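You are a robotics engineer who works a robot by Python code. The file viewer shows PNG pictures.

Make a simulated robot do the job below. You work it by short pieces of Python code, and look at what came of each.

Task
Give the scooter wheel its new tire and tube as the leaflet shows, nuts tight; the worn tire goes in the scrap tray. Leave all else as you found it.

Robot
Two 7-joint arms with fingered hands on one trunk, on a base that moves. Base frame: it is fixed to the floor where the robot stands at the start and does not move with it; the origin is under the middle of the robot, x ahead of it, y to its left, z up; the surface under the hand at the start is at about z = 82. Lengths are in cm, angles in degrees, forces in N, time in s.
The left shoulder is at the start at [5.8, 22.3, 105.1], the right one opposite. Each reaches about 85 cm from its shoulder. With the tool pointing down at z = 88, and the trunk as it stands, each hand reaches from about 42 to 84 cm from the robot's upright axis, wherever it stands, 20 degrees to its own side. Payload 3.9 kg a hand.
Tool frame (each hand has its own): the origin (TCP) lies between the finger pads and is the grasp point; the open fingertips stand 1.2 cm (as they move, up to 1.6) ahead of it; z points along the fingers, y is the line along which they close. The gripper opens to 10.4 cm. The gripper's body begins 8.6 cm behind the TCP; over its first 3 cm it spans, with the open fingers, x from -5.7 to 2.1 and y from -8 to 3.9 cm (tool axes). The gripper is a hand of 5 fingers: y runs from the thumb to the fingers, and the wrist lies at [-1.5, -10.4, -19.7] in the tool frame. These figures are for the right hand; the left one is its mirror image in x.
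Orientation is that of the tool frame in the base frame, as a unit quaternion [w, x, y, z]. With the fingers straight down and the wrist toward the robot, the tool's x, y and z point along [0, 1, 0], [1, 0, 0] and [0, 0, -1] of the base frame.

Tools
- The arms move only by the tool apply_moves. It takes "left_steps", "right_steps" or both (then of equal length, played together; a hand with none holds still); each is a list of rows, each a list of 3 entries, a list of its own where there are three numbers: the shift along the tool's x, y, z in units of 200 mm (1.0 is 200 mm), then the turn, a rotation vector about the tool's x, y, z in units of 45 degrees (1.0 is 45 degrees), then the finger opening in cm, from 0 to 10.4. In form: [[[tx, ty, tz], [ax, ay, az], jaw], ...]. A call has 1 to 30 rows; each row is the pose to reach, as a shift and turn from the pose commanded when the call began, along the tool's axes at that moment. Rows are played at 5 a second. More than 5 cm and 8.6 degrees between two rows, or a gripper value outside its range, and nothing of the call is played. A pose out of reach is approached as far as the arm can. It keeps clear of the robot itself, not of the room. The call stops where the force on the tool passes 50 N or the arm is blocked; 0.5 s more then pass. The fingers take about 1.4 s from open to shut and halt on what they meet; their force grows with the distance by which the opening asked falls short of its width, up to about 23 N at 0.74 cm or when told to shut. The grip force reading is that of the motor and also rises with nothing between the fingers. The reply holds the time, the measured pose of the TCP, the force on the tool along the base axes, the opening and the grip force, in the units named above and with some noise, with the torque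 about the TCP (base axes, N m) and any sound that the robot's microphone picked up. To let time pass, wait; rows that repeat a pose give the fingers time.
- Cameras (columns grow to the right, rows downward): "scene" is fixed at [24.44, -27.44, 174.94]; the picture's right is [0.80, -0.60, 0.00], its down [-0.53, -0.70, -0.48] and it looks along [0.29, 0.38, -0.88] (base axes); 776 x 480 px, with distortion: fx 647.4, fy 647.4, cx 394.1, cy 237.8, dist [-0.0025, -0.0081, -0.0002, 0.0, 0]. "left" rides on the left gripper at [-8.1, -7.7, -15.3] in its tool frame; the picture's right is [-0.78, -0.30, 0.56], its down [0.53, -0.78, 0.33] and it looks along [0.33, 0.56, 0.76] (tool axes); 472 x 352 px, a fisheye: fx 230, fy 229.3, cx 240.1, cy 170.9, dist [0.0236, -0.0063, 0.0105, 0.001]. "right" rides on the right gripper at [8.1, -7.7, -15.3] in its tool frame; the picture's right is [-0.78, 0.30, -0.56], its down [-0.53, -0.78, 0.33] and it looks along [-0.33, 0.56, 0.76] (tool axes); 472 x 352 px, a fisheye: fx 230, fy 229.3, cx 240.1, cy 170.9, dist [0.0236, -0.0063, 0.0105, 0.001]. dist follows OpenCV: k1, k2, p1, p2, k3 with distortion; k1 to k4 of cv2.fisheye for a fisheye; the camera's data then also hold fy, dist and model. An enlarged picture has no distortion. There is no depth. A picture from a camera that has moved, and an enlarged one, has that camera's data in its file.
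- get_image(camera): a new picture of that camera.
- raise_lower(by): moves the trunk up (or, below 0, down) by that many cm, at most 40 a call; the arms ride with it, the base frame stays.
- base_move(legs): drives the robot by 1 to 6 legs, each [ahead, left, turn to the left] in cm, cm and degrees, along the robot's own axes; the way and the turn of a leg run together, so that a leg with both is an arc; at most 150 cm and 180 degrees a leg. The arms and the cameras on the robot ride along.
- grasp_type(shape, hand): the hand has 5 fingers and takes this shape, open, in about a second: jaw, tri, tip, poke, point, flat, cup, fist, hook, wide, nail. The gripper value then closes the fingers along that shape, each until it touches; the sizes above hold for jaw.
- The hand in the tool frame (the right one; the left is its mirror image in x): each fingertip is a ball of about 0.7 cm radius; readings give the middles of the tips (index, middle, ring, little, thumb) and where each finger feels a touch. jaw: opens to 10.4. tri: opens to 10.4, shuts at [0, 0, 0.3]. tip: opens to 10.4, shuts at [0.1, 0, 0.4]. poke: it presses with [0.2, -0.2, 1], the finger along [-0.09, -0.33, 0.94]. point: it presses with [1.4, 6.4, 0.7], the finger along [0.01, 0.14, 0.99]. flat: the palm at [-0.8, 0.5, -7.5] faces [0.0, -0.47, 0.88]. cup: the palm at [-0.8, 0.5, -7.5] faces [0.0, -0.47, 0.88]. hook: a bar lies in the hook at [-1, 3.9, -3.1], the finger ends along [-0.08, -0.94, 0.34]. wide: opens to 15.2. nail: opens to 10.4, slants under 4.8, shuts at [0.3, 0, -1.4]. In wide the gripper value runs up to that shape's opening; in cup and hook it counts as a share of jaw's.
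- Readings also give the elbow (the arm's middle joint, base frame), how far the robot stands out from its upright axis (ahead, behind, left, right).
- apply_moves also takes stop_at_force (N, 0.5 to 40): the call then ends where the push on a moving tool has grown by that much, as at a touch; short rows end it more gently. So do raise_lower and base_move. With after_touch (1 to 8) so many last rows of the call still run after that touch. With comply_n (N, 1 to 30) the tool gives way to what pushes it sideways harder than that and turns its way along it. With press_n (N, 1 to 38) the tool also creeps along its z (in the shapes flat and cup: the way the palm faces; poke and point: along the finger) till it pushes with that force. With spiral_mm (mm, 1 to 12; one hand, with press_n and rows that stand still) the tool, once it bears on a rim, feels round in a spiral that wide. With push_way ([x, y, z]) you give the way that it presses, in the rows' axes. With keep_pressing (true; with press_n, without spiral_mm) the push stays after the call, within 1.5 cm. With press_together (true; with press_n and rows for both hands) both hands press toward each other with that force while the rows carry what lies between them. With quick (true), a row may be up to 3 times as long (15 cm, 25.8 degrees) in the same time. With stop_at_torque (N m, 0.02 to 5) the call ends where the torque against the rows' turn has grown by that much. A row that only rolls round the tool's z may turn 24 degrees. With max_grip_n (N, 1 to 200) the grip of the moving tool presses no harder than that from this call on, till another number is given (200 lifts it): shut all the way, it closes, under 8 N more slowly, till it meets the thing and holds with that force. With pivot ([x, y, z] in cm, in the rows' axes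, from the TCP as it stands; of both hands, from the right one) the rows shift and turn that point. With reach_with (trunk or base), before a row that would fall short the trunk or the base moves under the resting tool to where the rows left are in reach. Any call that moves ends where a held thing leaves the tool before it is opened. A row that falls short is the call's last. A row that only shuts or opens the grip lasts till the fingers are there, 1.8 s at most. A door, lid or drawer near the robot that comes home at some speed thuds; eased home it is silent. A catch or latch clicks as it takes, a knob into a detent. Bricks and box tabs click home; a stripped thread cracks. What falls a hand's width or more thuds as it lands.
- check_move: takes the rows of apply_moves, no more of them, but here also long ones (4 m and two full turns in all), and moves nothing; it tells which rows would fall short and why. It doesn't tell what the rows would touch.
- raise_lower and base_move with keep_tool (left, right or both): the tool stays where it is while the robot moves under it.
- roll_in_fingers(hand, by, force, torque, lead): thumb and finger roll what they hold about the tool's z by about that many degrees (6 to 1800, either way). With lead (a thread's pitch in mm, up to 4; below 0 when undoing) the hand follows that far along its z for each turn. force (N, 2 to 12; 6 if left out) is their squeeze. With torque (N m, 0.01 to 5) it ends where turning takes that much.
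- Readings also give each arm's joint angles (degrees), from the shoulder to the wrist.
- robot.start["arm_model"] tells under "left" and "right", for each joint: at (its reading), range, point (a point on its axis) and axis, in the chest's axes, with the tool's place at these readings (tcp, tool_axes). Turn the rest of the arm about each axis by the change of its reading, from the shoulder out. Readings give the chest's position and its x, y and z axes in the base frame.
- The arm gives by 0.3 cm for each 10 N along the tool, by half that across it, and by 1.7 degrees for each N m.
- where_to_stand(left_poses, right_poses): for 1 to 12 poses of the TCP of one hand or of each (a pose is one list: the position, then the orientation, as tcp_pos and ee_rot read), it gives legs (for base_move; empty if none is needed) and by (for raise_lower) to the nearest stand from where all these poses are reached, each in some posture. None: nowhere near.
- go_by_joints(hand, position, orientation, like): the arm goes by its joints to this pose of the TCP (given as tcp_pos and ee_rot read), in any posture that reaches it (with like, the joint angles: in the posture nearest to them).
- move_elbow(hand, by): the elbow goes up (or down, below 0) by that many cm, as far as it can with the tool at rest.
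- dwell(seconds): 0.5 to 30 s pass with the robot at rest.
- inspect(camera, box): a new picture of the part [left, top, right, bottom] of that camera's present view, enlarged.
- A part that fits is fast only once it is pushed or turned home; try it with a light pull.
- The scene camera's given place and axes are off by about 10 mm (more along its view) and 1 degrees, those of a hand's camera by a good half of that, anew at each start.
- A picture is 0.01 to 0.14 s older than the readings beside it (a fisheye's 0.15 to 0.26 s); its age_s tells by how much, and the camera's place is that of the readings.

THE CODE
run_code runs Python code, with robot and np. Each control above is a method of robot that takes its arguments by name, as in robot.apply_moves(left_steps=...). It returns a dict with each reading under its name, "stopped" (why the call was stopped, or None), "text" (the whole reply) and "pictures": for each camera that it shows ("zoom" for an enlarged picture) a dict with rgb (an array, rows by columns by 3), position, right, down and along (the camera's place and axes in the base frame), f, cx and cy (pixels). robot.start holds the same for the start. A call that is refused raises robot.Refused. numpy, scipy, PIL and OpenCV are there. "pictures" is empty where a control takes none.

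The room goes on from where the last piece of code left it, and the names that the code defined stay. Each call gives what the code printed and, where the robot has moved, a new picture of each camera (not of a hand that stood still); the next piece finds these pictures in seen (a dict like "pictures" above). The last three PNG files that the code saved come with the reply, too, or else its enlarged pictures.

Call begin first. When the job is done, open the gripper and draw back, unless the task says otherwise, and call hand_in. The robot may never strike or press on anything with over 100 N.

Request:
begin()

```text
The code runs in /workdir/runs/start0.
time: 0.0
left_tcp_pos: [50.93, 30.15, 105.16]
left_ee_rot: [-0.001, 0.707, 0.707, -0.002]
left_wrist_force: [-0.1, -0.7, -0.1]
left_wrist_torque: [0.02, 0.01, 0.02]
left_gripper_width: 10.39
left_gripper_force: 0.0
left_shape: jaw
left_fingertips: [[-0.66, 5.78, 0.31], [1.08, 5.88, 0.37], [2.82, 5.97, 0.03], [4.29, 5.69, -1.84], [0.06, -5.95, 0.14]]
left_joint angles: [85.3, 47.1, -27.6, 106.5, 61.8, -115.3, 34.4]
left_elbow: [28.76, 45.81, 101.18]
right_tcp_pos: [53.95, -14.42, 104.71]
right_ee_rot: [-0.001, 0.707, 0.707, 0.0]
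right_wrist_force: [0.5, 0.7, -0.8]
right_wrist_torque: [0.0, -0.03, -0.01]
right_gripper_width: 10.35
right_gripper_force: 0.2
right_shape: jaw
right_fingertips: [[0.55, 5.83, 0.29], [-1.14, 5.84, 0.46], [-2.73, 5.89, -0.06], [-4.26, 5.69, -1.93], [-0.02, -5.89, 0.17]]
right_joint angles: [103.2, 34.4, -57.8, 102.0, -115.0, 105.8, -123.7]
right_elbow: [33.73, -39.41, 107.87]
trunk travel left (down, up): [-17.5, 21.6]
robot x, y, heading: [-0.16, -0.12, -0.1]
stands out: [61.7, 42.3, 53.8, 47.1]
chest position: [2.08, 0.02, 105.71]
chest axes: [[0.9857, -0.0001, -0.1688], [0.0, 1.0, -0.0006], [0.1688, 0.0006, 0.9857]]
at 0 s; pictures: scene, right, left
```

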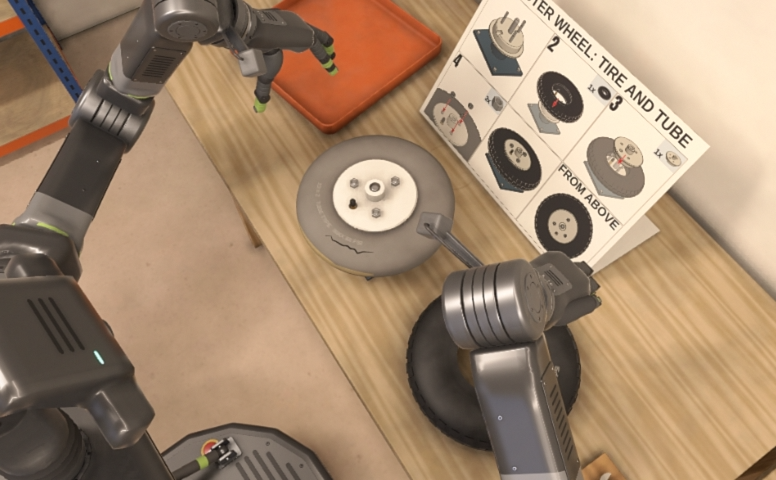

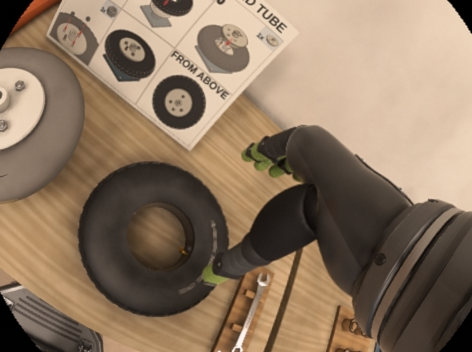

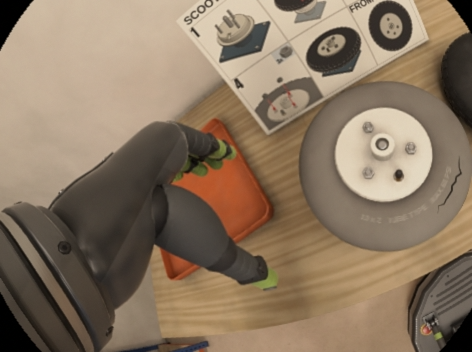

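```python
import time
print(robot.start.keys())
print(robot.start['arm_model'])
from PIL import Image
def save(p,name):
    Image.fromarray(p['rgb']).save(name)
r=robot.inspect(camera='scene',box=[410,0,720,280]); save(r['pictures']['zoom'],'a.png')
print(r['text']); print({k:v for k,v in r['pictures']['zoom'].items() if k!='rgb'})
r=robot.inspect(camera='scene',box=[280,120,470,290]); save(r['pictures']['zoom'],'b.png')
r=robot.inspect(camera='right',box=[180,220,400,352]); save(r['pictures']['zoom'],'c.png')
```

```text
dict_keys(['stopped', 'text', 'time', 'left_tcp_pos', 'left_ee_rot', 'left_wrist_force', 'left_wrist_torque', 'left_gripper_width', 'left_gripper_force', 'left_shape', 'left_fingertips', 'left_joint angles', 'left_elbow', 'right_tcp_pos', 'right_ee_rot', 'right_wrist_force', 'right_wrist_torque', 'right_gripper_width', 'right_gripper_force', 'right_shape', 'right_fingertips', 'right_joint angles', 'right_elbow', 'trunk travel left (down, up)', 'robot x, y, heading', 'stands out', 'chest position', 'chest axes', 'pictures', 'arm_model'])
{'left': {'at': [85.32, 47.13, -27.61, 106.48, 61.77, -115.3, 34.37], 'range': [[-66.0, 170.0], [-23.0, 147.0], [-147.0, 147.0], [2.0, 144.0], [-164.0, 164.0], [-115.0, 115.0], [-172.0, 172.0]], 'point': [[3.75, 15.29, 0.04], [3.75, 22.24, 0.05], [10.41, 29.45, -0.48], [26.78, 45.62, 0.0], [30.25, 41.91, 8.48], [34.36, 31.41, 25.67], [38.37, 31.41, 21.91]], 'axis': [[0.0001, -1.0, -0.0006], [0.0794, -0.0006, 0.9968], [-0.6781, -0.733, 0.0536], [0.6107, -0.6025, -0.5139], [-0.1998, 0.5107, -0.8362], [-0.3863, -0.8253, -0.4118], [-0.7287, -0.0006, 0.6848]], 'slides': [False, False, False, False, False, False, False], 'tcp': [48.0, 29.92, 8.01], 'tool_axes': [[-0.0003, 1.0, 0.0005], [0.9855, 0.0002, 0.1699], [0.1699, 0.0005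, -0.9855]]}, 'right': {'at': [103.22, 34.41, -57.77, 102.02, -115.02, 105.8, -123.72], 'range': [[-66.0, 170.0], [-23.0, 147.0], [-147.0, 147.0], [2.0, 144.0], [-164.0, 164.0], [-115.0, 115.0], [-172.0, 172.0]], 'point': [[3.75, -15.42, 0.02], [3.75, -22.37, 0.02], [11.64, -27.92, 1.89], [30.74, -39.49, 7.51], [34.07, -32.56, 13.72], [37.51, -16.11, 25.57], [41.52, -16.11, 21.8]], 'axis': [[0.0001, -1.0, -0.0006], [0.2309, 0.0006, -0.973], [0.8028, -0.5651, 0.1901], [-0.4885, -0.4405, 0.7532], [0.1672, 0.8, 0.5763], [-0.5695, 0.5555, -0.6059], [0.7289, 0.0005, -0.6846]], 'slides': [False, False, False, False, False, False, False], 'tcp': [51.15, -14.6, 7.91], 'tool_axes': [[0.0, 1.0, 0.0007], [0.9854, -0.0001, 0.1701], [0.1701, 0.0007, -0.9854]]}}
1.71 times; it has an f, cx and cy of its own
{'position': array([ 24.44, -27.44, 174.94]), 'right': array([ 0.7978, -0.6029,  0.    ]), 'down': array([-0.5303, -0.7017, -0.4758]), 'along': array([ 0.2869,  0.3796, -0.8795]), 'f': 1110.2, 'cx': 96.2, 'cy': 408.4, 'age_s': 0.034}
at 0 s; pictures: a.png, b.png, c.png
```

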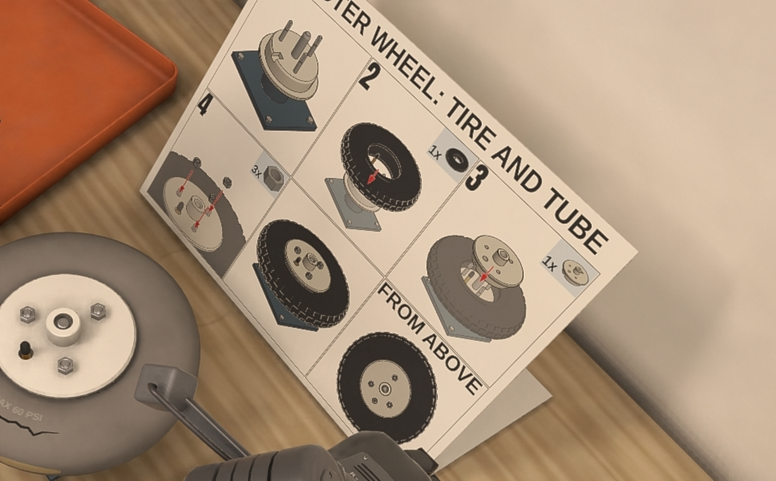

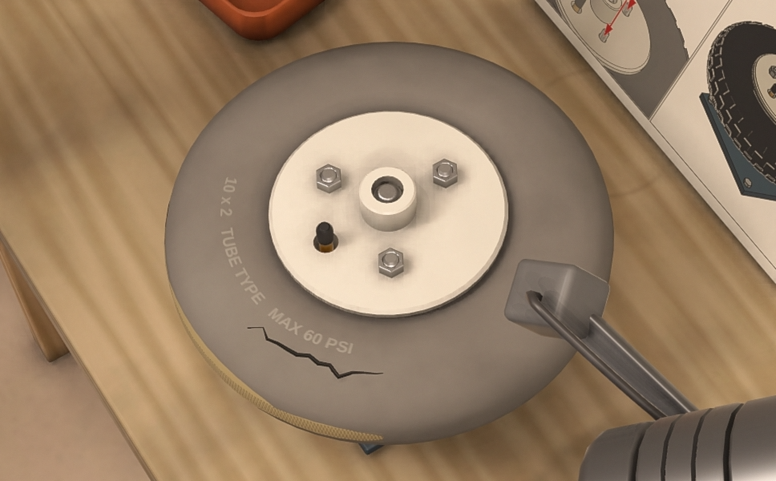

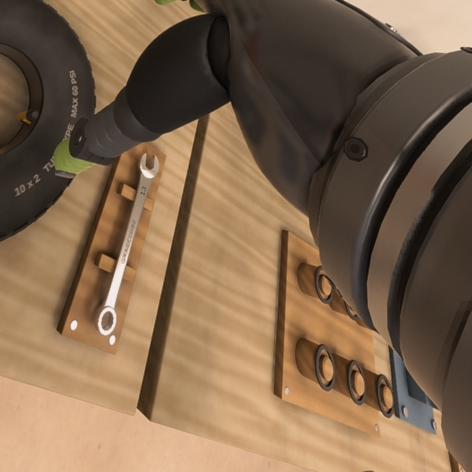

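```python
r=robot.inspect(camera='scene',box=[455,0,555,85]); save(r['pictures']['zoom'],'a.png')
r=robot.inspect(camera='scene',box=[510,50,620,145]); save(r['pictures']['zoom'],'b.png')
r=robot.inspect(camera='scene',box=[570,110,690,210]); save(r['pictures']['zoom'],'c.png')
```

```text
at 0 s; pictures: a.png, b.png, c.png
```

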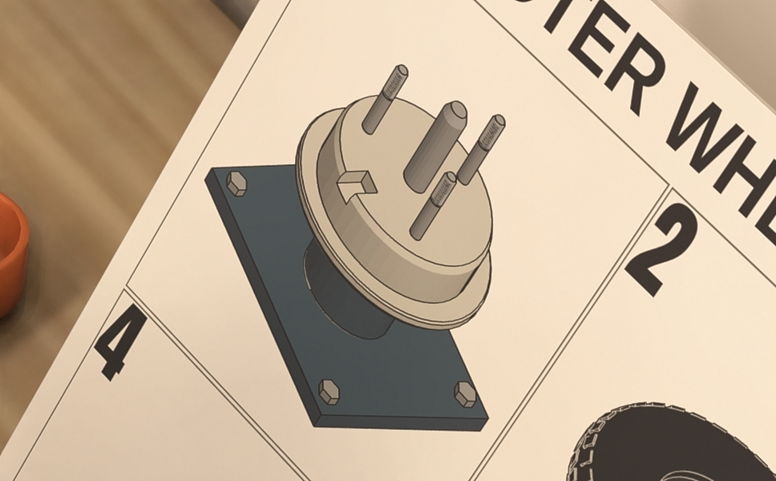

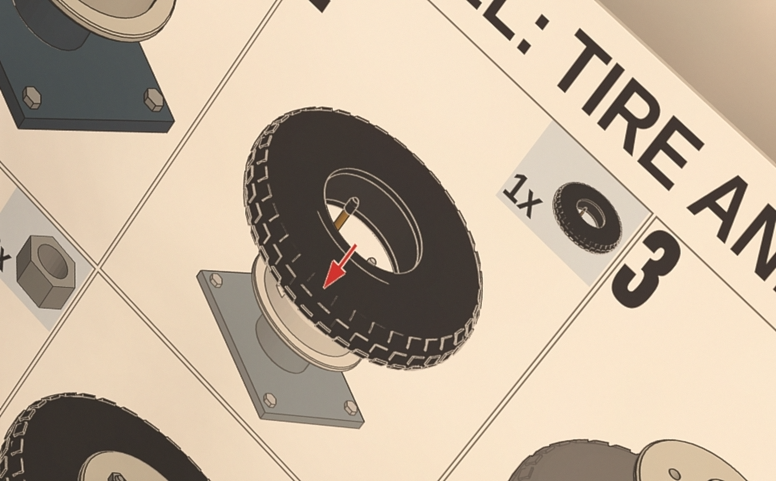

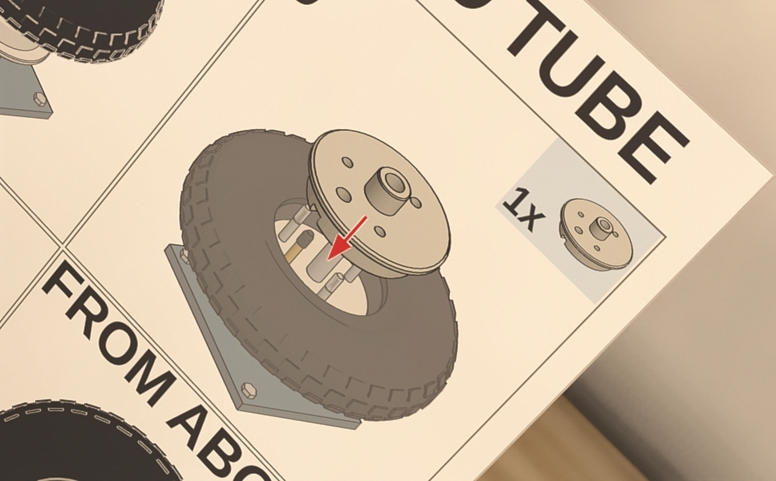

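```python
r=robot.inspect(camera='scene',box=[415,70,515,165]); save(r['pictures']['zoom'],'a.png')
r=robot.inspect(camera='scene',box=[470,115,560,200]); save(r['pictures']['zoom'],'b.png')
r=robot.inspect(camera='scene',box=[520,180,610,265]); save(r['pictures']['zoom'],'c.png')
```

```text
at 0 s; pictures: a.png, b.png, c.png
```

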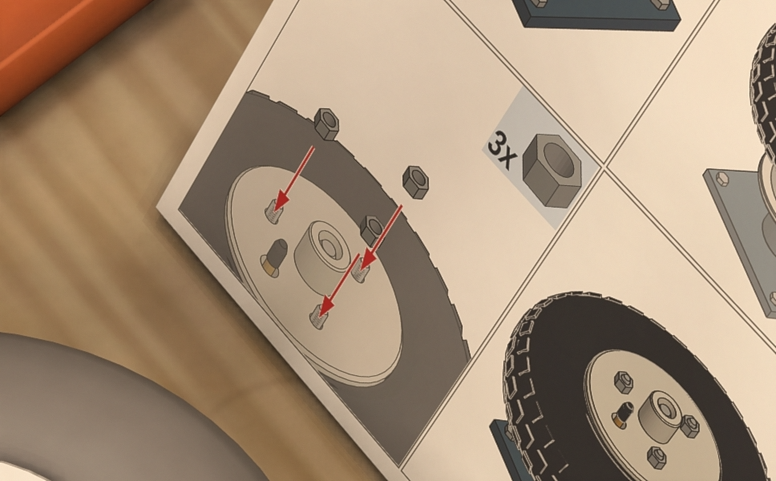

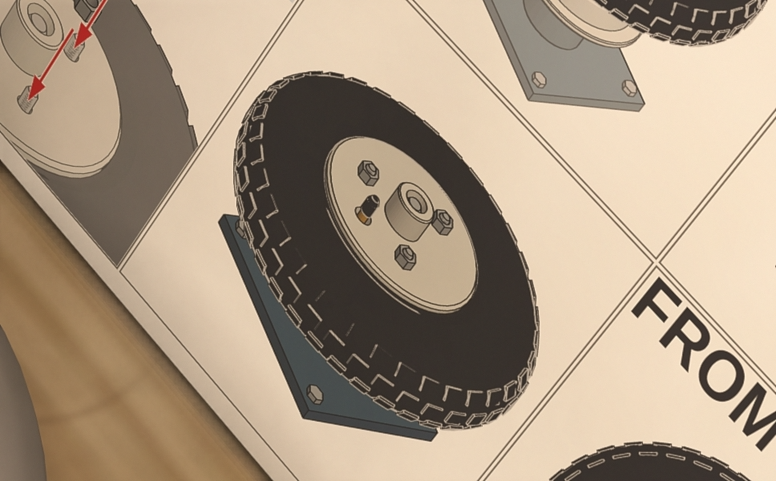

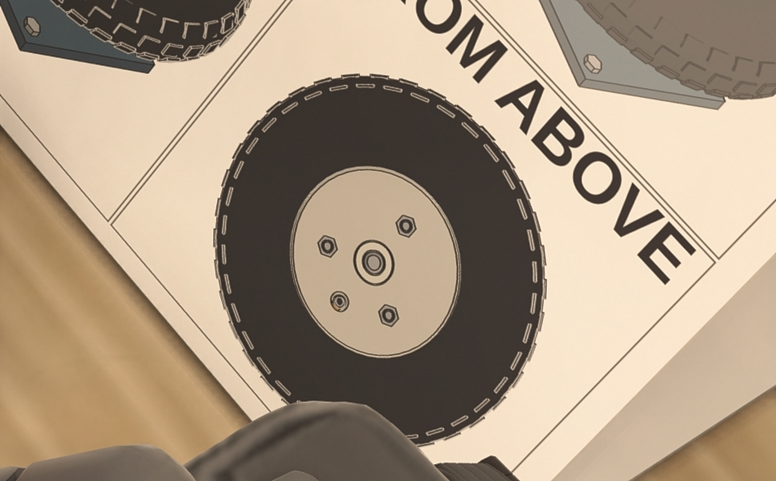

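```python
import cv2, json, pickle
from scipy.spatial.transform import Rotation as Rot, Slerp
from scipy.optimize import least_squares
np.set_printoptions(precision=3,suppress=True,linewidth=150)
S={'last':robot.start}
def q2R(q): return Rot.from_quat([q[1],q[2],q[3],q[0]]).as_matrix()
def R2q(R):
    q=Rot.from_matrix(R).as_quat(); return [float(q[3]),float(q[0]),float(q[1]),float(q[2])]
def Rz(d): return Rot.from_euler('z',d,degrees=True).as_matrix()
def Rx(d): return Rot.from_euler('x',d,degrees=True).as_matrix()
def Ry(d): return Rot.from_euler('y',d,degrees=True).as_matrix()
R0=np.array([[0,1,0],[1,0,0],[0,0,-1.]]).T
def down(yaw): return Rz(yaw)@R0
def ray(p,u,v):
    if p.get('model') and 'fish' in str(p.get('model')):
        K=np.array([[p['f'],0,p['cx']],[0,p.get('fy',p['f']),p['cy']],[0,0,1.]])
        xy=cv2.fisheye.undistortPoints(np.array([[[u,v]]],float),K,np.array(p['dist'],float))[0,0]
    elif p.get('dist') is not None:
        K=np.array([[p['f'],0,p['cx']],[0,p.get('fy',p['f']),p['cy']],[0,0,1.]])
        xy=cv2.undistortPoints(np.array([[[u,v]]],float),K,np.array(p['dist'],float))[0,0]
    else:
        xy=[(u-p['cx'])/p['f'],(v-p['cy'])/p.get('fy',p['f'])]
    d=np.array(p['right'])*xy[0]+np.array(p['down'])*xy[1]+np.array(p['along'])
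    return np.array(p['position'],float),d/np.linalg.norm(d)
def onz(p,u,v,z):
    o,d=ray(p,u,v); return o+d*(z-o[2])/d[2]
def proj(p,P):
    P=np.atleast_2d(np.array(P,float))-np.array(p['position'])
    c=np.stack([P@np.array(p['right']),P@np.array(p['down']),P@np.array(p['along'])],1)
    K=np.array([[p['f'],0,p['cx']],[0,p.get('fy',p['f']),p['cy']],[0,0,1.]])
    if p.get('model') and 'fish' in str(p.get('model')):
        return cv2.fisheye.projectPoints(c[None].copy(),np.zeros(3),np.zeros(3),K,np.array(p['dist'],float))[0][0]
    D=np.array(p['dist'],float) if p.get('dist') is not None else np.zeros(5)
    return cv2.projectPoints(c,np.zeros(3),np.zeros(3),K,D)[0][:,0]
def tri(obs):
    A=np.zeros((3,3));b=np.zeros(3);rs=[]
    for p,u,v in obs:
        o,d=ray(p,u,v);M=np.eye(3)-np.outer(d,d);A+=M;b+=M@o;rs.append((o,M))
    X=np.linalg.solve(A,b)
    return X,[round(float(np.linalg.norm(M@(X-o))),2) for o,M in rs]
for c,p in robot.start['pictures'].items(): print(c,{k:v for k,v in p.items() if k!='rgb'})
P0=robot.start['pictures']
r=robot.inspect(camera='left',box=[290,70,472,260]); save(r['pictures']['zoom'],'a.png'); zl=r['pictures']['zoom']
print({k:v for k,v in zl.items() if k!='rgb'})
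r=robot.inspect(camera='right',box=[70,150,250,330]); save(r['pictures']['zoom'],'b.png'); zr=r['pictures']['zoom']
r=robot.inspect(camera='left',box=[130,100,320,300]); save(r['pictures']['zoom'],'c.png')
print(tri([(P0['scene'],374.5,186.5),(P0['left'],381.5,144),(P0['right'],-3,98)]))
print(tri([(P0['scene'],394.5,181),(P0['left'],368,127),(P0['right'],20,86)]))
print(tri([(P0['scene'],375.5,212.5),(P0['left'],411,147.5),(P0['right'],3,125)]))
print(tri([(P0['scene'],353.5,182.5),(P0['left'],368,173)]))
```

```text
scene {'position': array([ 24.44, -27.44, 174.94]), 'right': array([ 0.798, -0.603,  0.   ]), 'down': array([-0.53 , -0.702, -0.476]), 'along': array([ 0.287,  0.38 , -0.879]), 'f': 647.4, 'cx': 394.1, 'cy': 237.8, 'fy': 647.4, 'dist': array([-0.003, -0.008, -0.   ,  0.   ,  0.   ]), 'model': 'radial', 'age_s': 0.034}
right {'position': array([ 46.47,  -6.38, 119.9 ]), 'right': array([ 0.298, -0.776,  0.556]), 'down': array([-0.778, -0.535, -0.33 ]), 'along': array([ 0.553, -0.334, -0.763]), 'f': 230.0, 'cx': 240.1, 'cy': 170.9, 'fy': 229.3, 'dist': array([ 0.024, -0.006,  0.011,  0.001]), 'model': 'fisheye', 'age_s': 0.189}
left {'position': array([ 43.35,  21.88, 120.61]), 'right': array([-0.297, -0.776, -0.556]), 'down': array([-0.777,  0.535, -0.331]), 'along': array([ 0.555,  0.334, -0.762]), 'f': 230.0, 'cx': 240.1, 'cy': 170.9, 'fy': 229.3, 'dist': array([ 0.024, -0.006,  0.011,  0.001]), 'model': 'fisheye', 'age_s': 0.189}
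{'position': array([ 43.35,  21.88, 120.61]), 'right': array([-0.297, -0.776, -0.556]), 'down': array([-0.777,  0.535, -0.331]), 'along': array([ 0.555,  0.334, -0.762]), 'f': 331.2, 'cx': -73.2, 'cy': 252.0, 'age_s': 0.189}
(array([53.753, 15.347, 94.432]), [0.56, 0.25, 0.46])
(array([57.179, 15.006, 93.364]), [0.51, 0.23, 0.41])
(array([51.719, 12.323, 93.404]), [0.52, 0.16, 0.4])
(array([51.822, 18.562, 94.156]), [0.2, 0.2])
at 0 s; pictures: a.png, b.png, c.png
```

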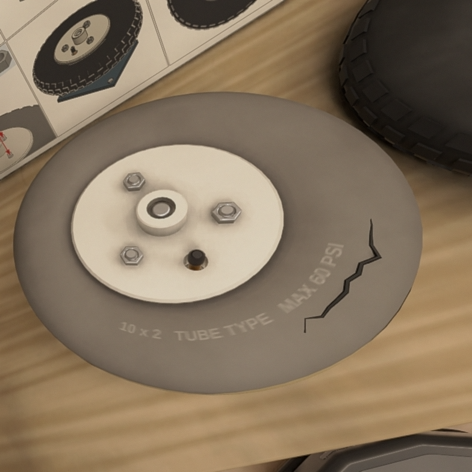

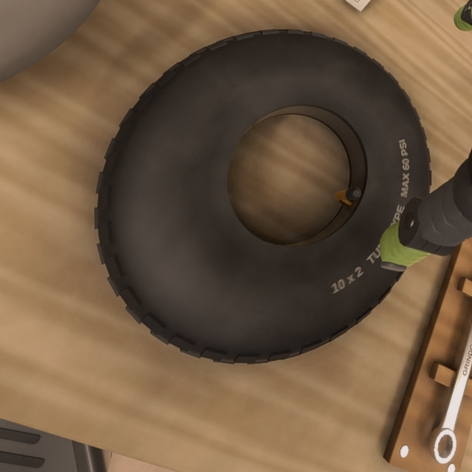

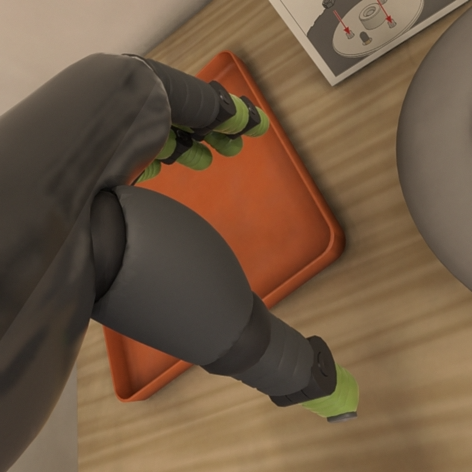

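```python
JAW={'left':10.4,'right':10.4}
def upd(r):
    if 'left_tcp_pos' in r: S['last']=r
    return r
def pose(h,r=None):
    r=r or S['last']; return np.array(r[h+'_tcp_pos'],float),q2R(r[h+'_ee_rot'])
def brief(r,hs=('left','right')):
    for h in hs:
        p,R=pose(h,r)
        print(h,'pos',p,'z',R[:,2],'yaw',round(np.degrees(np.arctan2(R[1,1],R[0,1])),1),'F',r[h+'_wrist_force'],'T',r[h+'_wrist_torque'],'w',r[h+'_gripper_width'],'gf',r[h+'_gripper_force'],'J',r[h+'_joint angles'])
    print('t',r['time'],'stopped',r['stopped'], [l for l in r['text'].split('\n') if 'sound' in l.lower() or 'touch' in l.lower() or 'heard' in l.lower()])
def rel(p0,Ra,p,R,jaw):
    return [list(map(float,Ra.T@(np.array(p)-p0)/20.)),list(map(float,Rot.from_matrix(Ra.T@R).as_rotvec(degrees=True)/45.)),float(jaw)]
def interp(p0,Ra,p1,Rb,step=3.0,astep=7.0,nmin=1):
    ang=np.degrees(Rot.from_matrix(Ra.T@Rb).magnitude())
    n=int(max(nmin,np.ceil(np.linalg.norm(np.array(p1)-p0)/step),np.ceil(ang/astep)))
    rv=Rot.from_matrix(Ra.T@Rb).as_rotvec()
    return [(p0+(np.array(p1)-p0)*(i+1)/n,Ra@Rot.from_rotvec(rv*(i+1)/n).as_matrix()) for i in range(n)]
def play(h,poses,jaw=None,hold=0,**kw):
    if jaw is not None: JAW[h]=jaw
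    poses=list(poses)+[poses[-1]]*hold
    r=None
    for i in range(0,len(poses),26):
        p0,Ra=pose(h)
        rows=[rel(p0,Ra,p,R,JAW[h]) for p,R in poses[i:i+26]]
        r=upd(robot.apply_moves(**{h+'_steps':rows},**kw))
        if r['stopped']: break
    return r
def goto(h,p=None,R=None,jaw=None,step=3.0,astep=7.0,hold=0,**kw):
    p0,Ra=pose(h)
    if p is None: p=p0
    if R is None: R=Ra
    return play(h,interp(p0,Ra,np.array(p,float),R,step,astep),jaw,hold,**kw)
def check(h,plist):
    p0,Ra=pose(h)
    r=robot.check_move(**{h+'_steps':[rel(p0,Ra,p,R,JAW[h]) for p,R in plist]})
    print(r['text']); return r
def zoom(cam,box,name=None):
    r=robot.inspect(camera=cam,box=[int(round(b)) for b in box]); p=r['pictures']['zoom']
    if name: save(p,name)
    return p
print(check('right',[([52,-35,112],down(0))]))
r=goto('right',[52,-35,112],down(0)); print(r['text'])
```

```text
every row is in reach
right fingertips at the last pose, as now bent (base frame): [[57.8, -34.5, 111.8], [57.9, -36.2, 111.7], [57.9, -37.9, 112.1], [57.7, -39.4, 114.0], [46.1, -35.1, 111.9]]
{'stopped': None, 'text': 'every row is in reach\nright fingertips at the last pose, as now bent (base frame): [[57.8, -34.5, 111.8], [57.9, -36.2, 111.7], [57.9, -37.9, 112.1], [57.7, -39.4, 114.0], [46.1, -35.1, 111.9]]', 'every row is in reach': '', 'right fingertips at the last pose, as now bent (base frame)': [[57.8, -34.5, 111.8], [57.9, -36.2, 111.7], [57.9, -37.9, 112.1], [57.7, -39.4, 114.0], [46.1, -35.1, 111.9]], 'pictures': {}}
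time: 3.0
left_tcp_pos: [50.94, 29.86, 105.29]
left_ee_rot: [-0.001, 0.707, 0.707, -0.002]
left_wrist_force: [0.1, -0.1, 0.8]
left_wrist_torque: [-0.02, -0.03, 0.01]
left_gripper_width: 10.39
left_gripper_force: 0.0
left_shape: jaw
left_fingertips: [[-0.66, 5.78, 0.31], [1.08, 5.88, 0.37], [2.82, 5.97, 0.03], [4.29, 5.69, -1.84], [0.06, -5.95, 0.14]]
left_joint angles: [85.1, 47.1, -27.7, 106.4, 61.7, -115.1, 34.3]
left_elbow: [28.33, 45.79, 101.27]
right_tcp_pos: [51.87, -35.0, 112.17]
right_ee_rot: [-0.001, 0.707, 0.707, 0.0]
right_wrist_force: [0.1, 0.3, 0.2]
right_wrist_torque: [-0.01, 0.01, 0.02]
right_gripper_width: 10.35
right_gripper_force: 0.1
right_shape: jaw
right_fingertips: [[0.55, 5.83, 0.29], [-1.14, 5.84, 0.46], [-2.73, 5.89, -0.06], [-4.26, 5.69, -1.93], [-0.02, -5.89, 0.17]]
right_joint angles: [112.6, 57.7, -56.0, 91.8, -102.5, 103.6, -151.1]
right_elbow: [24.01, -49.14, 110.58]
right joints allow a turn about the tool's z of: [110.0, -20.0]
trunk travel left (down, up): [-17.5, 21.6]
robot x, y, heading: [-0.16, -0.12, -0.1]
stands out: [59.5, 42.3, 53.7, 56.7]
chest position: [1.96, -0.11, 105.75]
chest axes: [[0.986, 0.0, -0.1669], [0.0, 1.0, 0.0002], [0.1669, -0.0002, 0.986]]
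at 3 s; pictures: scene, right
```

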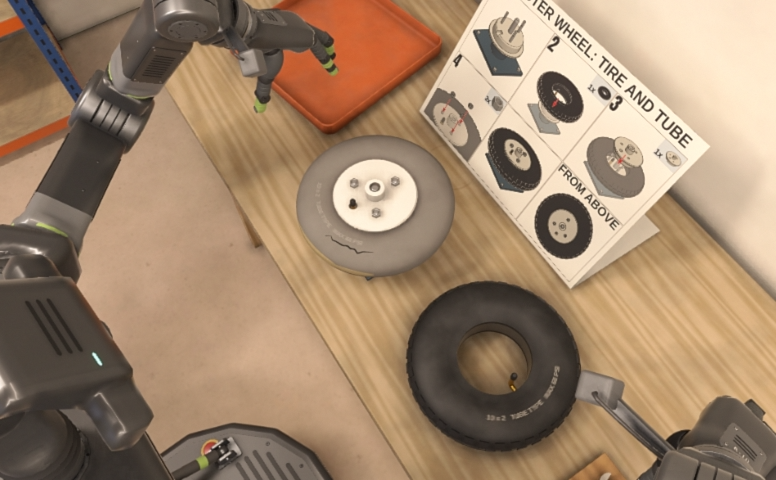

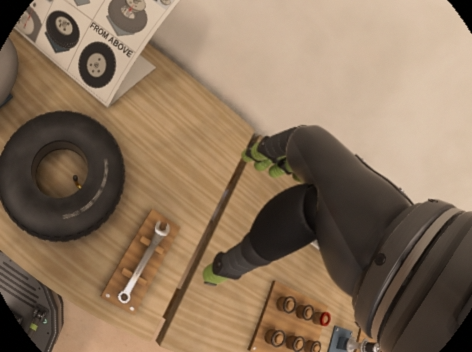

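```python
P1=dict(seen)
zw=zoom('right',[90,195,200,320],'a.png')
zt=zoom('scene',[400,270,590,460],'b.png')
zz=zoom('right',[240,260,400,352],'c.png')
print(tri([(P0['right'],263.5,279),(P1['right'],162,229)]))
print(tri([(P0['right'],238,349),(P1['right'],124.5,297)]))
```

```text
(array([ 54.332, -35.184,  83.618]), [0.09, 0.09])
(array([ 39.721, -34.085,  84.029]), [0.21, 0.21])
at 3 s; pictures: a.png, b.png, c.png
```

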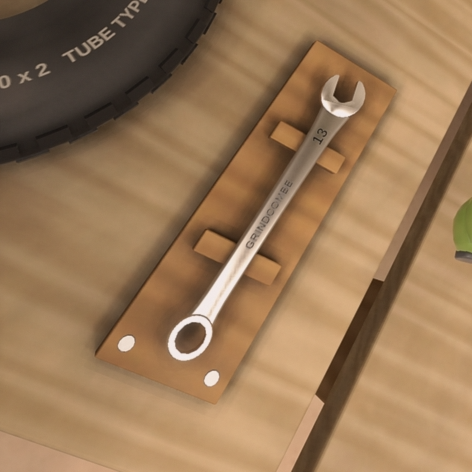

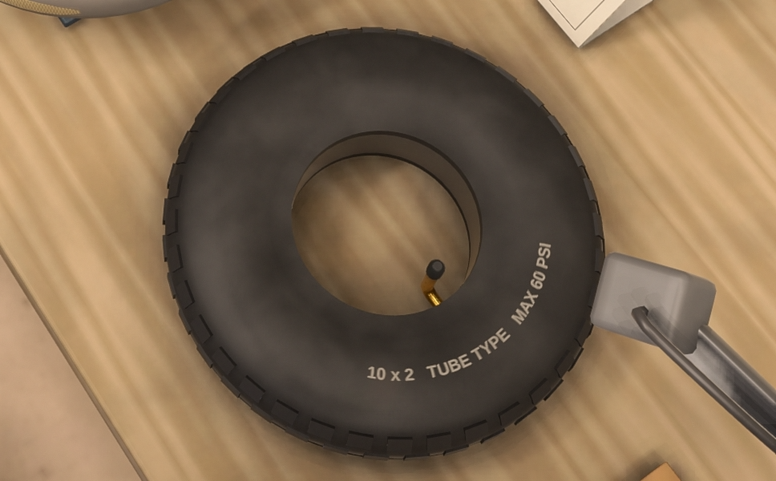

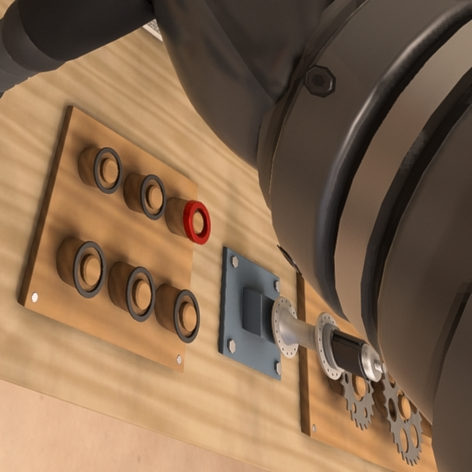

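```python
sc=P1['scene']
for n,uv in dict(leafBL=(420,112),leafBR=(571,288),leafBack=(660,231),tray1=(330,131),tray2=(443,43),tableedge1=(412,479),tableedge2=(170,95),tire=(494,358)).items():
    print(n,onz(sc,*uv,81.5))
print(tri([(sc,711,147),(P0['right'],299,32)]))
print(tri([(sc,571,288),(P0['right'],190,155),(P1['right'],108,107)]))
print(tri([(sc,420,112),(P0['left'],267,134)]))
r=upd(robot.raise_lower(by=12)); print(r['text'])
p=robot.get_image(camera='scene')['pictures']['scene']; save(p,'a.png')
```

```text
leafBL [74.525 30.951 81.5  ]
leafBR [ 71.732 -11.088  81.5  ]
leafBack [ 90.722 -12.57   81.5  ]
tray1 [58.898 37.309 81.5  ]
tray2 [88.749 41.749 81.5  ]
tableedge1 [ 34.276 -18.484  81.5  ]
tableedge2 [39.834 62.23  81.5  ]
tire [ 54.518 -12.358  81.5  ]
(array([ 86.572, -12.534, 107.651]), [0.23, 0.23])
(array([ 70.663, -11.59 ,  82.593]), [0.53, 0.67, 0.18])
(array([72.774, 28.855, 85.105]), [0.19, 0.19])
time: 5.0
left_tcp_pos: [51.04, 29.92, 117.09]
left_ee_rot: [0.0, 0.707, 0.708, -0.002]
left_wrist_force: [-0.4, 0.6, -0.4]
left_wrist_torque: [-0.02, 0.0, 0.03]
left_gripper_width: 10.39
left_gripper_force: 0.1
left_shape: jaw
left_fingertips: [[-0.66, 5.78, 0.31], [1.08, 5.88, 0.37], [2.82, 5.97, 0.03], [4.29, 5.69, -1.84], [0.06, -5.95, 0.14]]
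left_joint angles: [76.0, 42.1, -26.5, 99.6, 54.7, -113.1, 28.7]
left_elbow: [26.67, 43.65, 112.71]
right_tcp_pos: [52.11, -35.18, 123.95]
right_ee_rot: [0.002, 0.707, 0.707, -0.002]
right_wrist_force: [0.0, 0.5, -0.5]
right_wrist_torque: [0.0, 0.02, 0.01]
right_gripper_width: 10.35
right_gripper_force: 0.1
right_shape: jaw
right_fingertips: [[0.55, 5.83, 0.29], [-1.14, 5.84, 0.46], [-2.73, 5.89, -0.06], [-4.26, 5.69, -1.93], [-0.02, -5.89, 0.17]]
right_joint angles: [103.5, 53.6, -56.8, 85.0, -106.3, 100.4, -154.6]
right_elbow: [22.12, -47.7, 123.3]
trunk travel left (down, up): [-29.5, 9.6]
robot x, y, heading: [-0.16, -0.12, -0.1]
stands out: [59.7, 36.9, 51.5, 55.2]
chest position: [-1.75, 0.0, 118.13]
chest axes: [[0.9993, 0.0, -0.0364], [0.0, 1.0, 0.0003], [0.0364, -0.0003, 0.9993]]
at 5 s; pictures: scene, right, left, a.png
```

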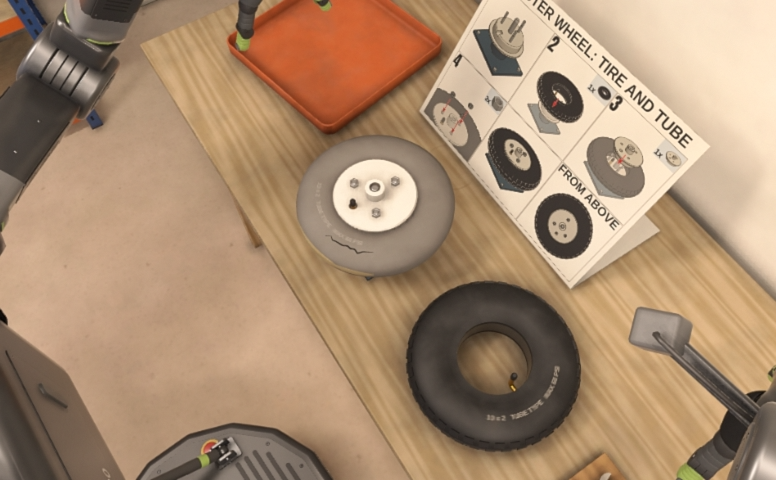

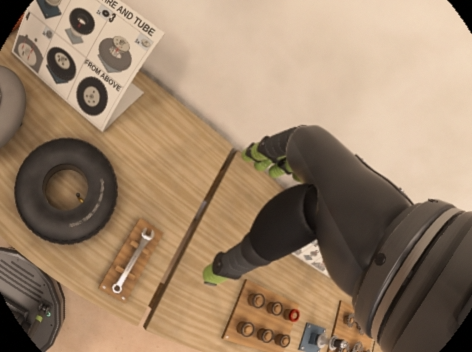

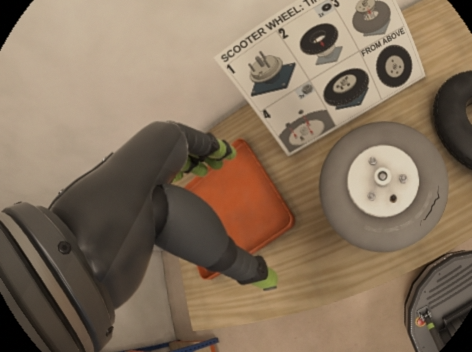

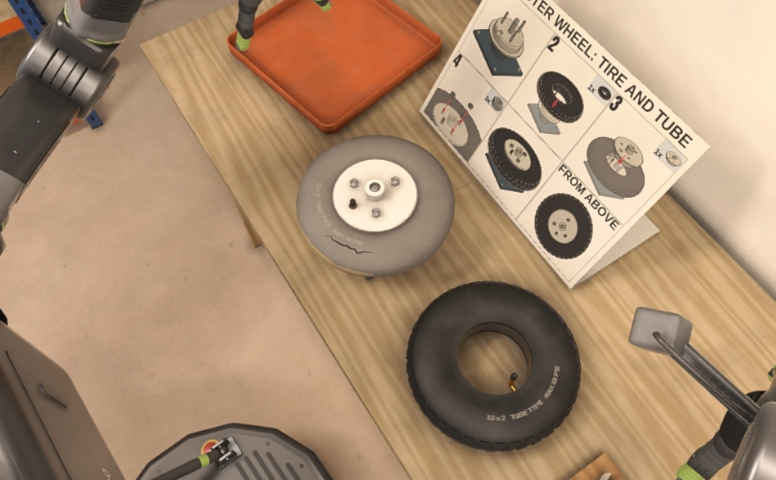

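```python
HUB=np.array([53.75,15.35,93.0])
def zoomat(cam,P,rad,name=None,full=None):
    full=full or robot.get_image(camera=cam)['pictures'][cam]
    u,v=proj(full,P)[0]
    d=np.linalg.norm(np.array(P)-full['position']); s=full['f']*rad/d
    H,W=full['rgb'].shape[:2]
    sx=s*(W/H if cam=='scene' else 1)
    b=[max(0,u-sx),max(0,v-s),min(W,u+sx),min(H,v+s)]
    return zoom(cam,b,name)
CAL=[]
def calview(h):
    r=upd(robot.dwell(seconds=0.6))
    full=robot.get_image(camera=h)['pictures'][h]
    d=dict(h=h,pose=pose(h),full=full)
    try: d['z']=zoomat(h,HUB,6.5,full=full)
    except Exception as e: print('nozoom',e)
    try: d['leaf']=zoomat(h,[77,8,92],18,full=full)
    except Exception as e: print('nozoom leaf',e)
    CAL.append(d); return d
def montage(ims,name,cols=3,size=None):
    ims=[i['rgb'] if isinstance(i,dict) else i for i in ims]
    h=max(i.shape[0] for i in ims);w=max(i.shape[1] for i in ims)
    rows=(len(ims)+cols-1)//cols
    M=np.zeros((rows*h,cols*w,3),np.uint8)
    for k,i in enumerate(ims): M[k//cols*h:k//cols*h+i.shape[0],k%cols*w:k%cols*w+i.shape[1]]=i
    Image.fromarray(M).save(name)
LP=[([52,26,106],down(0)),([56,22,103],down(-40)),([58,14,105],down(-80)),([50,20,104],Ry(-25)@down(-20)),([50,30,104],down(25)),([50,32,108],Rx(-20)@down(0))]
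for p,R in LP:
    c=robot.check_move(left_steps=[rel(*pose('left'),p,R,10.4)])
    print(p,c['text'].split('\n')[0])
    if 'every row' in c['text']:
        r=goto('left',p,R); brief(r,['left']); calview('left')
montage([c['z'] for c in CAL],'a.png')
```

```text
[52, 26, 106] every row is in reach
left pos [ 51.91  26.03 106.29] z [ 0.003  0.006 -1.   ] yaw -0.0 F [0.0, -0.1, -0.1] T [-0.01, -0.01, 0.02] w 10.39 gf 0.0 J [66.6, 47.6, -39.8, 107.9, 53.3, -97.0, 39.9]
t 7.0 stopped None []
[56, 22, 103] every row is in reach
left pos [ 56.06  22.15 102.93] z [ 0.001 -0.006 -1.   ] yaw -40.4 F [-0.2, -0.3, 0.5] T [0.0, 0.0, -0.01] w 10.39 gf 0.1 J [65.9, 41.5, -39.5, 89.4, 71.8, -83.2, -6.4]
t 9.2 stopped None []
[58, 14, 105] every row is in reach
left pos [ 57.91  14.02 104.86] z [-0.005  0.006 -1.   ] yaw -79.6 F [-0.6, 0.8, -0.1] T [-0.04, 0.0, 0.0] w 10.39 gf 0.0 J [77.3, 24.0, -42.7, 63.1, 85.4, -94.2, -46.6]
t 12.0 stopped None []
[50, 20, 104] every row is in reach
left pos [ 50.03  20.14 104.06] z [ 0.426 -0.001 -0.905] yaw -22.3 F [-0.1, 0.8, 0.4] T [-0.03, 0.0, -0.03] w 10.39 gf 0.1 J [45.2, 50.6, -32.8, 128.2, 35.9, -73.1, 30.7]
t 15.6 stopped None []
[50, 30, 104] every row is in reach
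left pos [ 49.88  29.84 104.03] z [-0.007 -0.003 -1.   ] yaw 25.1 F [0.1, -0.6, -0.5] T [0.0, 0.0, 0.0] w 10.39 gf 0.1 J [60.5, 47.1, -36.1, 112.3, 41.1, -109.8, 58.9]
t 18.2 stopped None []
[50, 32, 108] every row is in reach
left pos [ 50.07  32.09 108.02] z [ 0.003 -0.343 -0.94 ] yaw -0.1 F [-1.2, 0.1, -0.4] T [-0.01, 0.02, -0.02] w 10.39 gf 0.0 J [53.1, 59.0, -20.8, 103.3, 73.9, -85.0, 33.9]
t 20.4 stopped None []
at 21 s; pictures: scene, left, a.png
```

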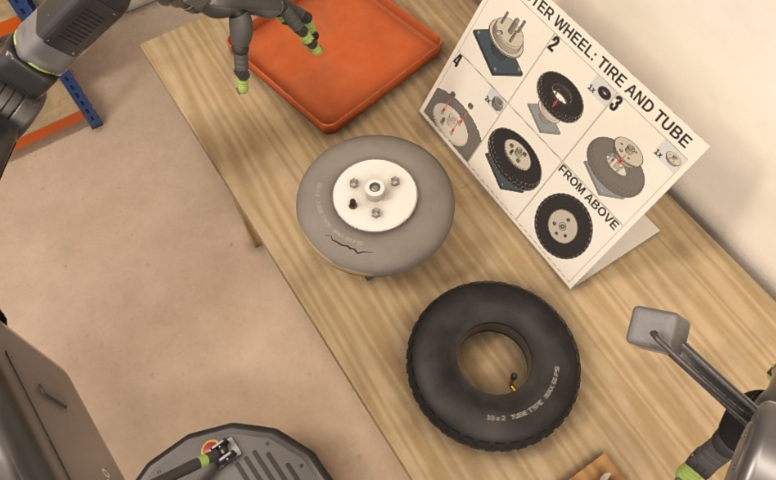

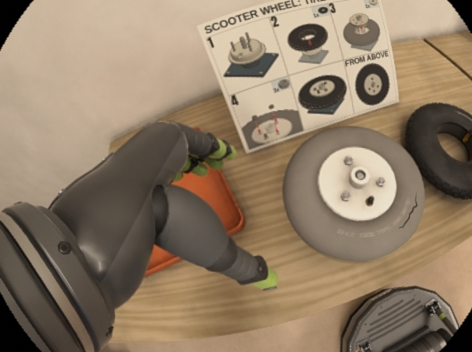

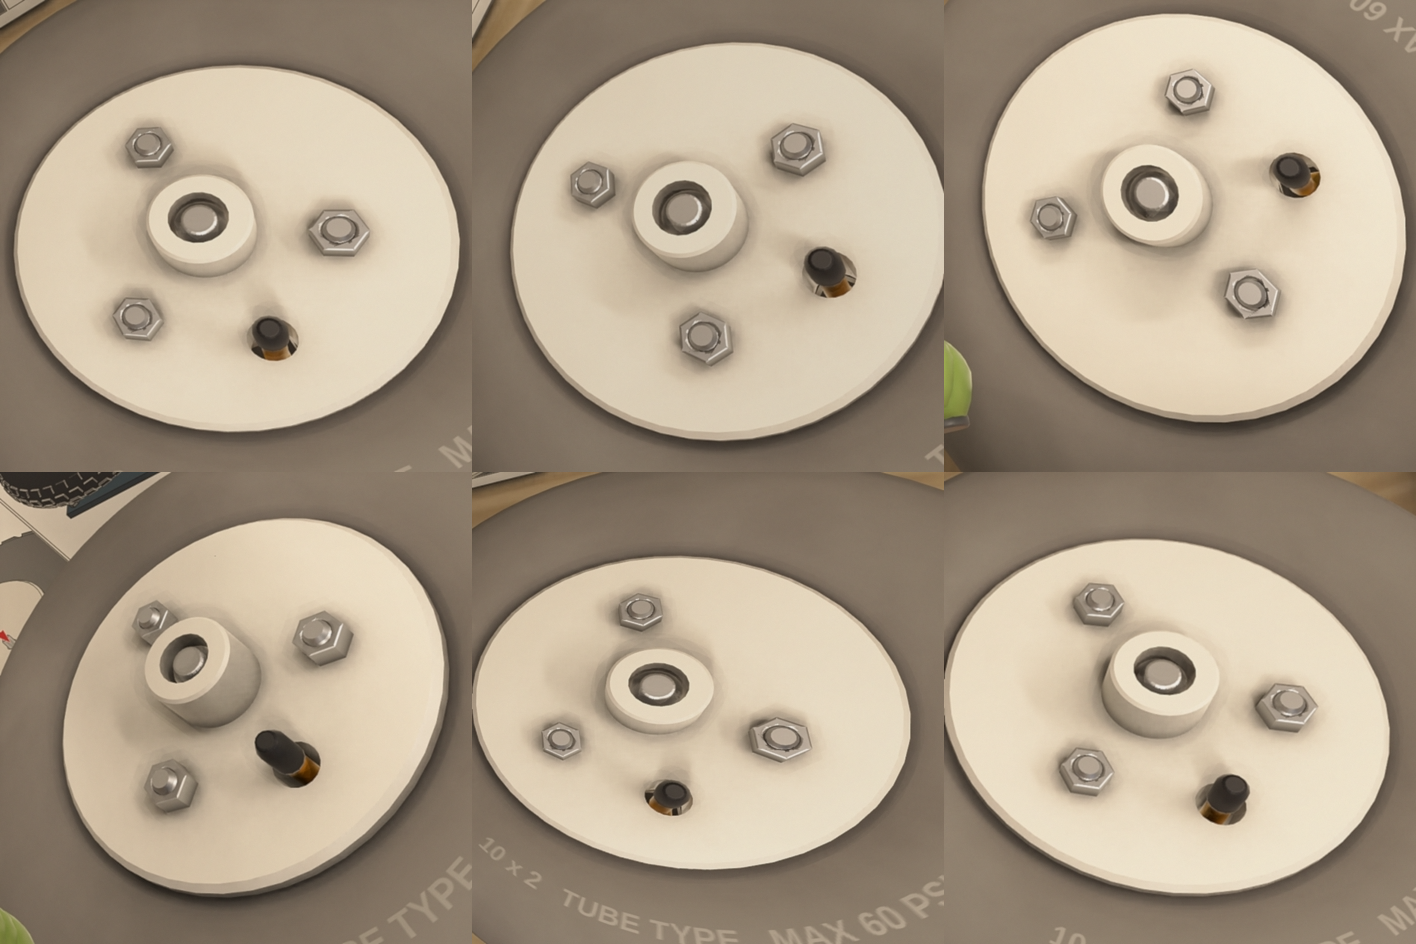

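```python
r=goto('left',[45,45,112],down(0)); brief(r,['left'])
RP=[([52,-8,108],down(0)),([52,4,105],down(10)),([56,8,104],down(40)),([57,14,106],down(70)),([50,8,104],Ry(-25)@down(30)),([50,-2,107],Rx(20)@down(20)),([52,0,105],down(-25))]
for p,R in RP:
    c=robot.check_move(right_steps=[rel(*pose('right'),p,R,10.4)])
    print(p,c['text'].split('\n')[0])
    if 'every row' in c['text']:
        r=goto('right',p,R); brief(r,['right']); calview('right')
montage([c['z'] for c in CAL if c['h']=='right'],'a.png')
```

```text
left pos [ 45.06  44.91 111.79] z [ 0.001 -0.004 -1.   ] yaw 0.0 F [0.1, 1.0, 0.6] T [-0.02, -0.02, -0.01] w 10.39 gf 0.2 J [55.7, 73.0, -18.5, 102.2, 73.9, -92.3, 17.2]
t 23.0 stopped None []
[52, -8, 108] every row is in reach
right pos [ 52.14  -7.97 108.18] z [ 0.     0.003 -1.   ] yaw 0.0 F [0.1, -0.7, 0.0] T [-0.01, -0.01, 0.01] w 10.35 gf 0.0 J [90.7, 29.2, -69.9, 102.8, -122.3, 95.8, -113.9]
t 26.3 stopped None []
[52, 4, 105] every row is in reach
right pos [ 51.74   3.95 104.98] z [-0.004  0.001 -1.   ] yaw 10.0 F [0.2, -0.7, 0.6] T [0.02, 0.02, 0.02] w 10.35 gf 0.1 J [89.9, 13.3, -74.9, 93.2, -125.3, 89.9, -114.9]
t 28.5 stopped None []
[56, 8, 104] every row is in reach
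right pos [ 56.06   8.09 104.04] z [ 0.  0. -1.] yaw 39.8 F [0.5, -0.6, -0.8] T [-0.01, 0.01, 0.02] w 10.35 gf 0.2 J [87.8, 9.2, -72.2, 75.9, -114.1, 71.6, -154.5]
t 30.7 stopped None []
[57, 14, 106] right hand would fall short: row 1 (row 1: joint 7 at its end (1 is at the shoulder); short by 3.5 cm and 16.0 degrees; another posture of the arm reaches the last pose; with reach_with the robot looks for a place from which the rows are in reach)
[50, 8, 104] every row is in reach
right pos [ 50.05   8.01 104.01] z [ 0.432  0.001 -0.902] yaw 32.7 F [0.7, 0.2, 0.8] T [-0.03, -0.01, 0.0] w 10.36 gf 0.1 J [84.1, 14.8, -81.2, 109.5, -152.6, 80.1, -120.5]
t 32.6 stopped None []
[50, -2, 107] every row is in reach
right pos [ 49.97  -2.04 107.09] z [ 0.005  0.346 -0.938] yaw 18.7 F [-0.7, -0.3, 0.1] T [0.05, 0.03, 0.02] w 10.36 gf 0.1 J [79.7, 35.0, -63.4, 109.1, -117.7, 70.3, -122.8]
t 34.8 stopped None []
[52, 0, 105] every row is in reach
right pos [ 51.83  -0.1  104.98] z [-0.008 -0.003 -1.   ] yaw -25.2 F [1.1, 0.4, -0.2] T [0.0, 0.03, 0.0] w 10.36 gf 0.0 J [95.1, 10.3, -81.5, 89.6, -123.9, 106.2, -83.7]
t 37.5 stopped None []
at 38 s; pictures: scene, right, left, a.png
```

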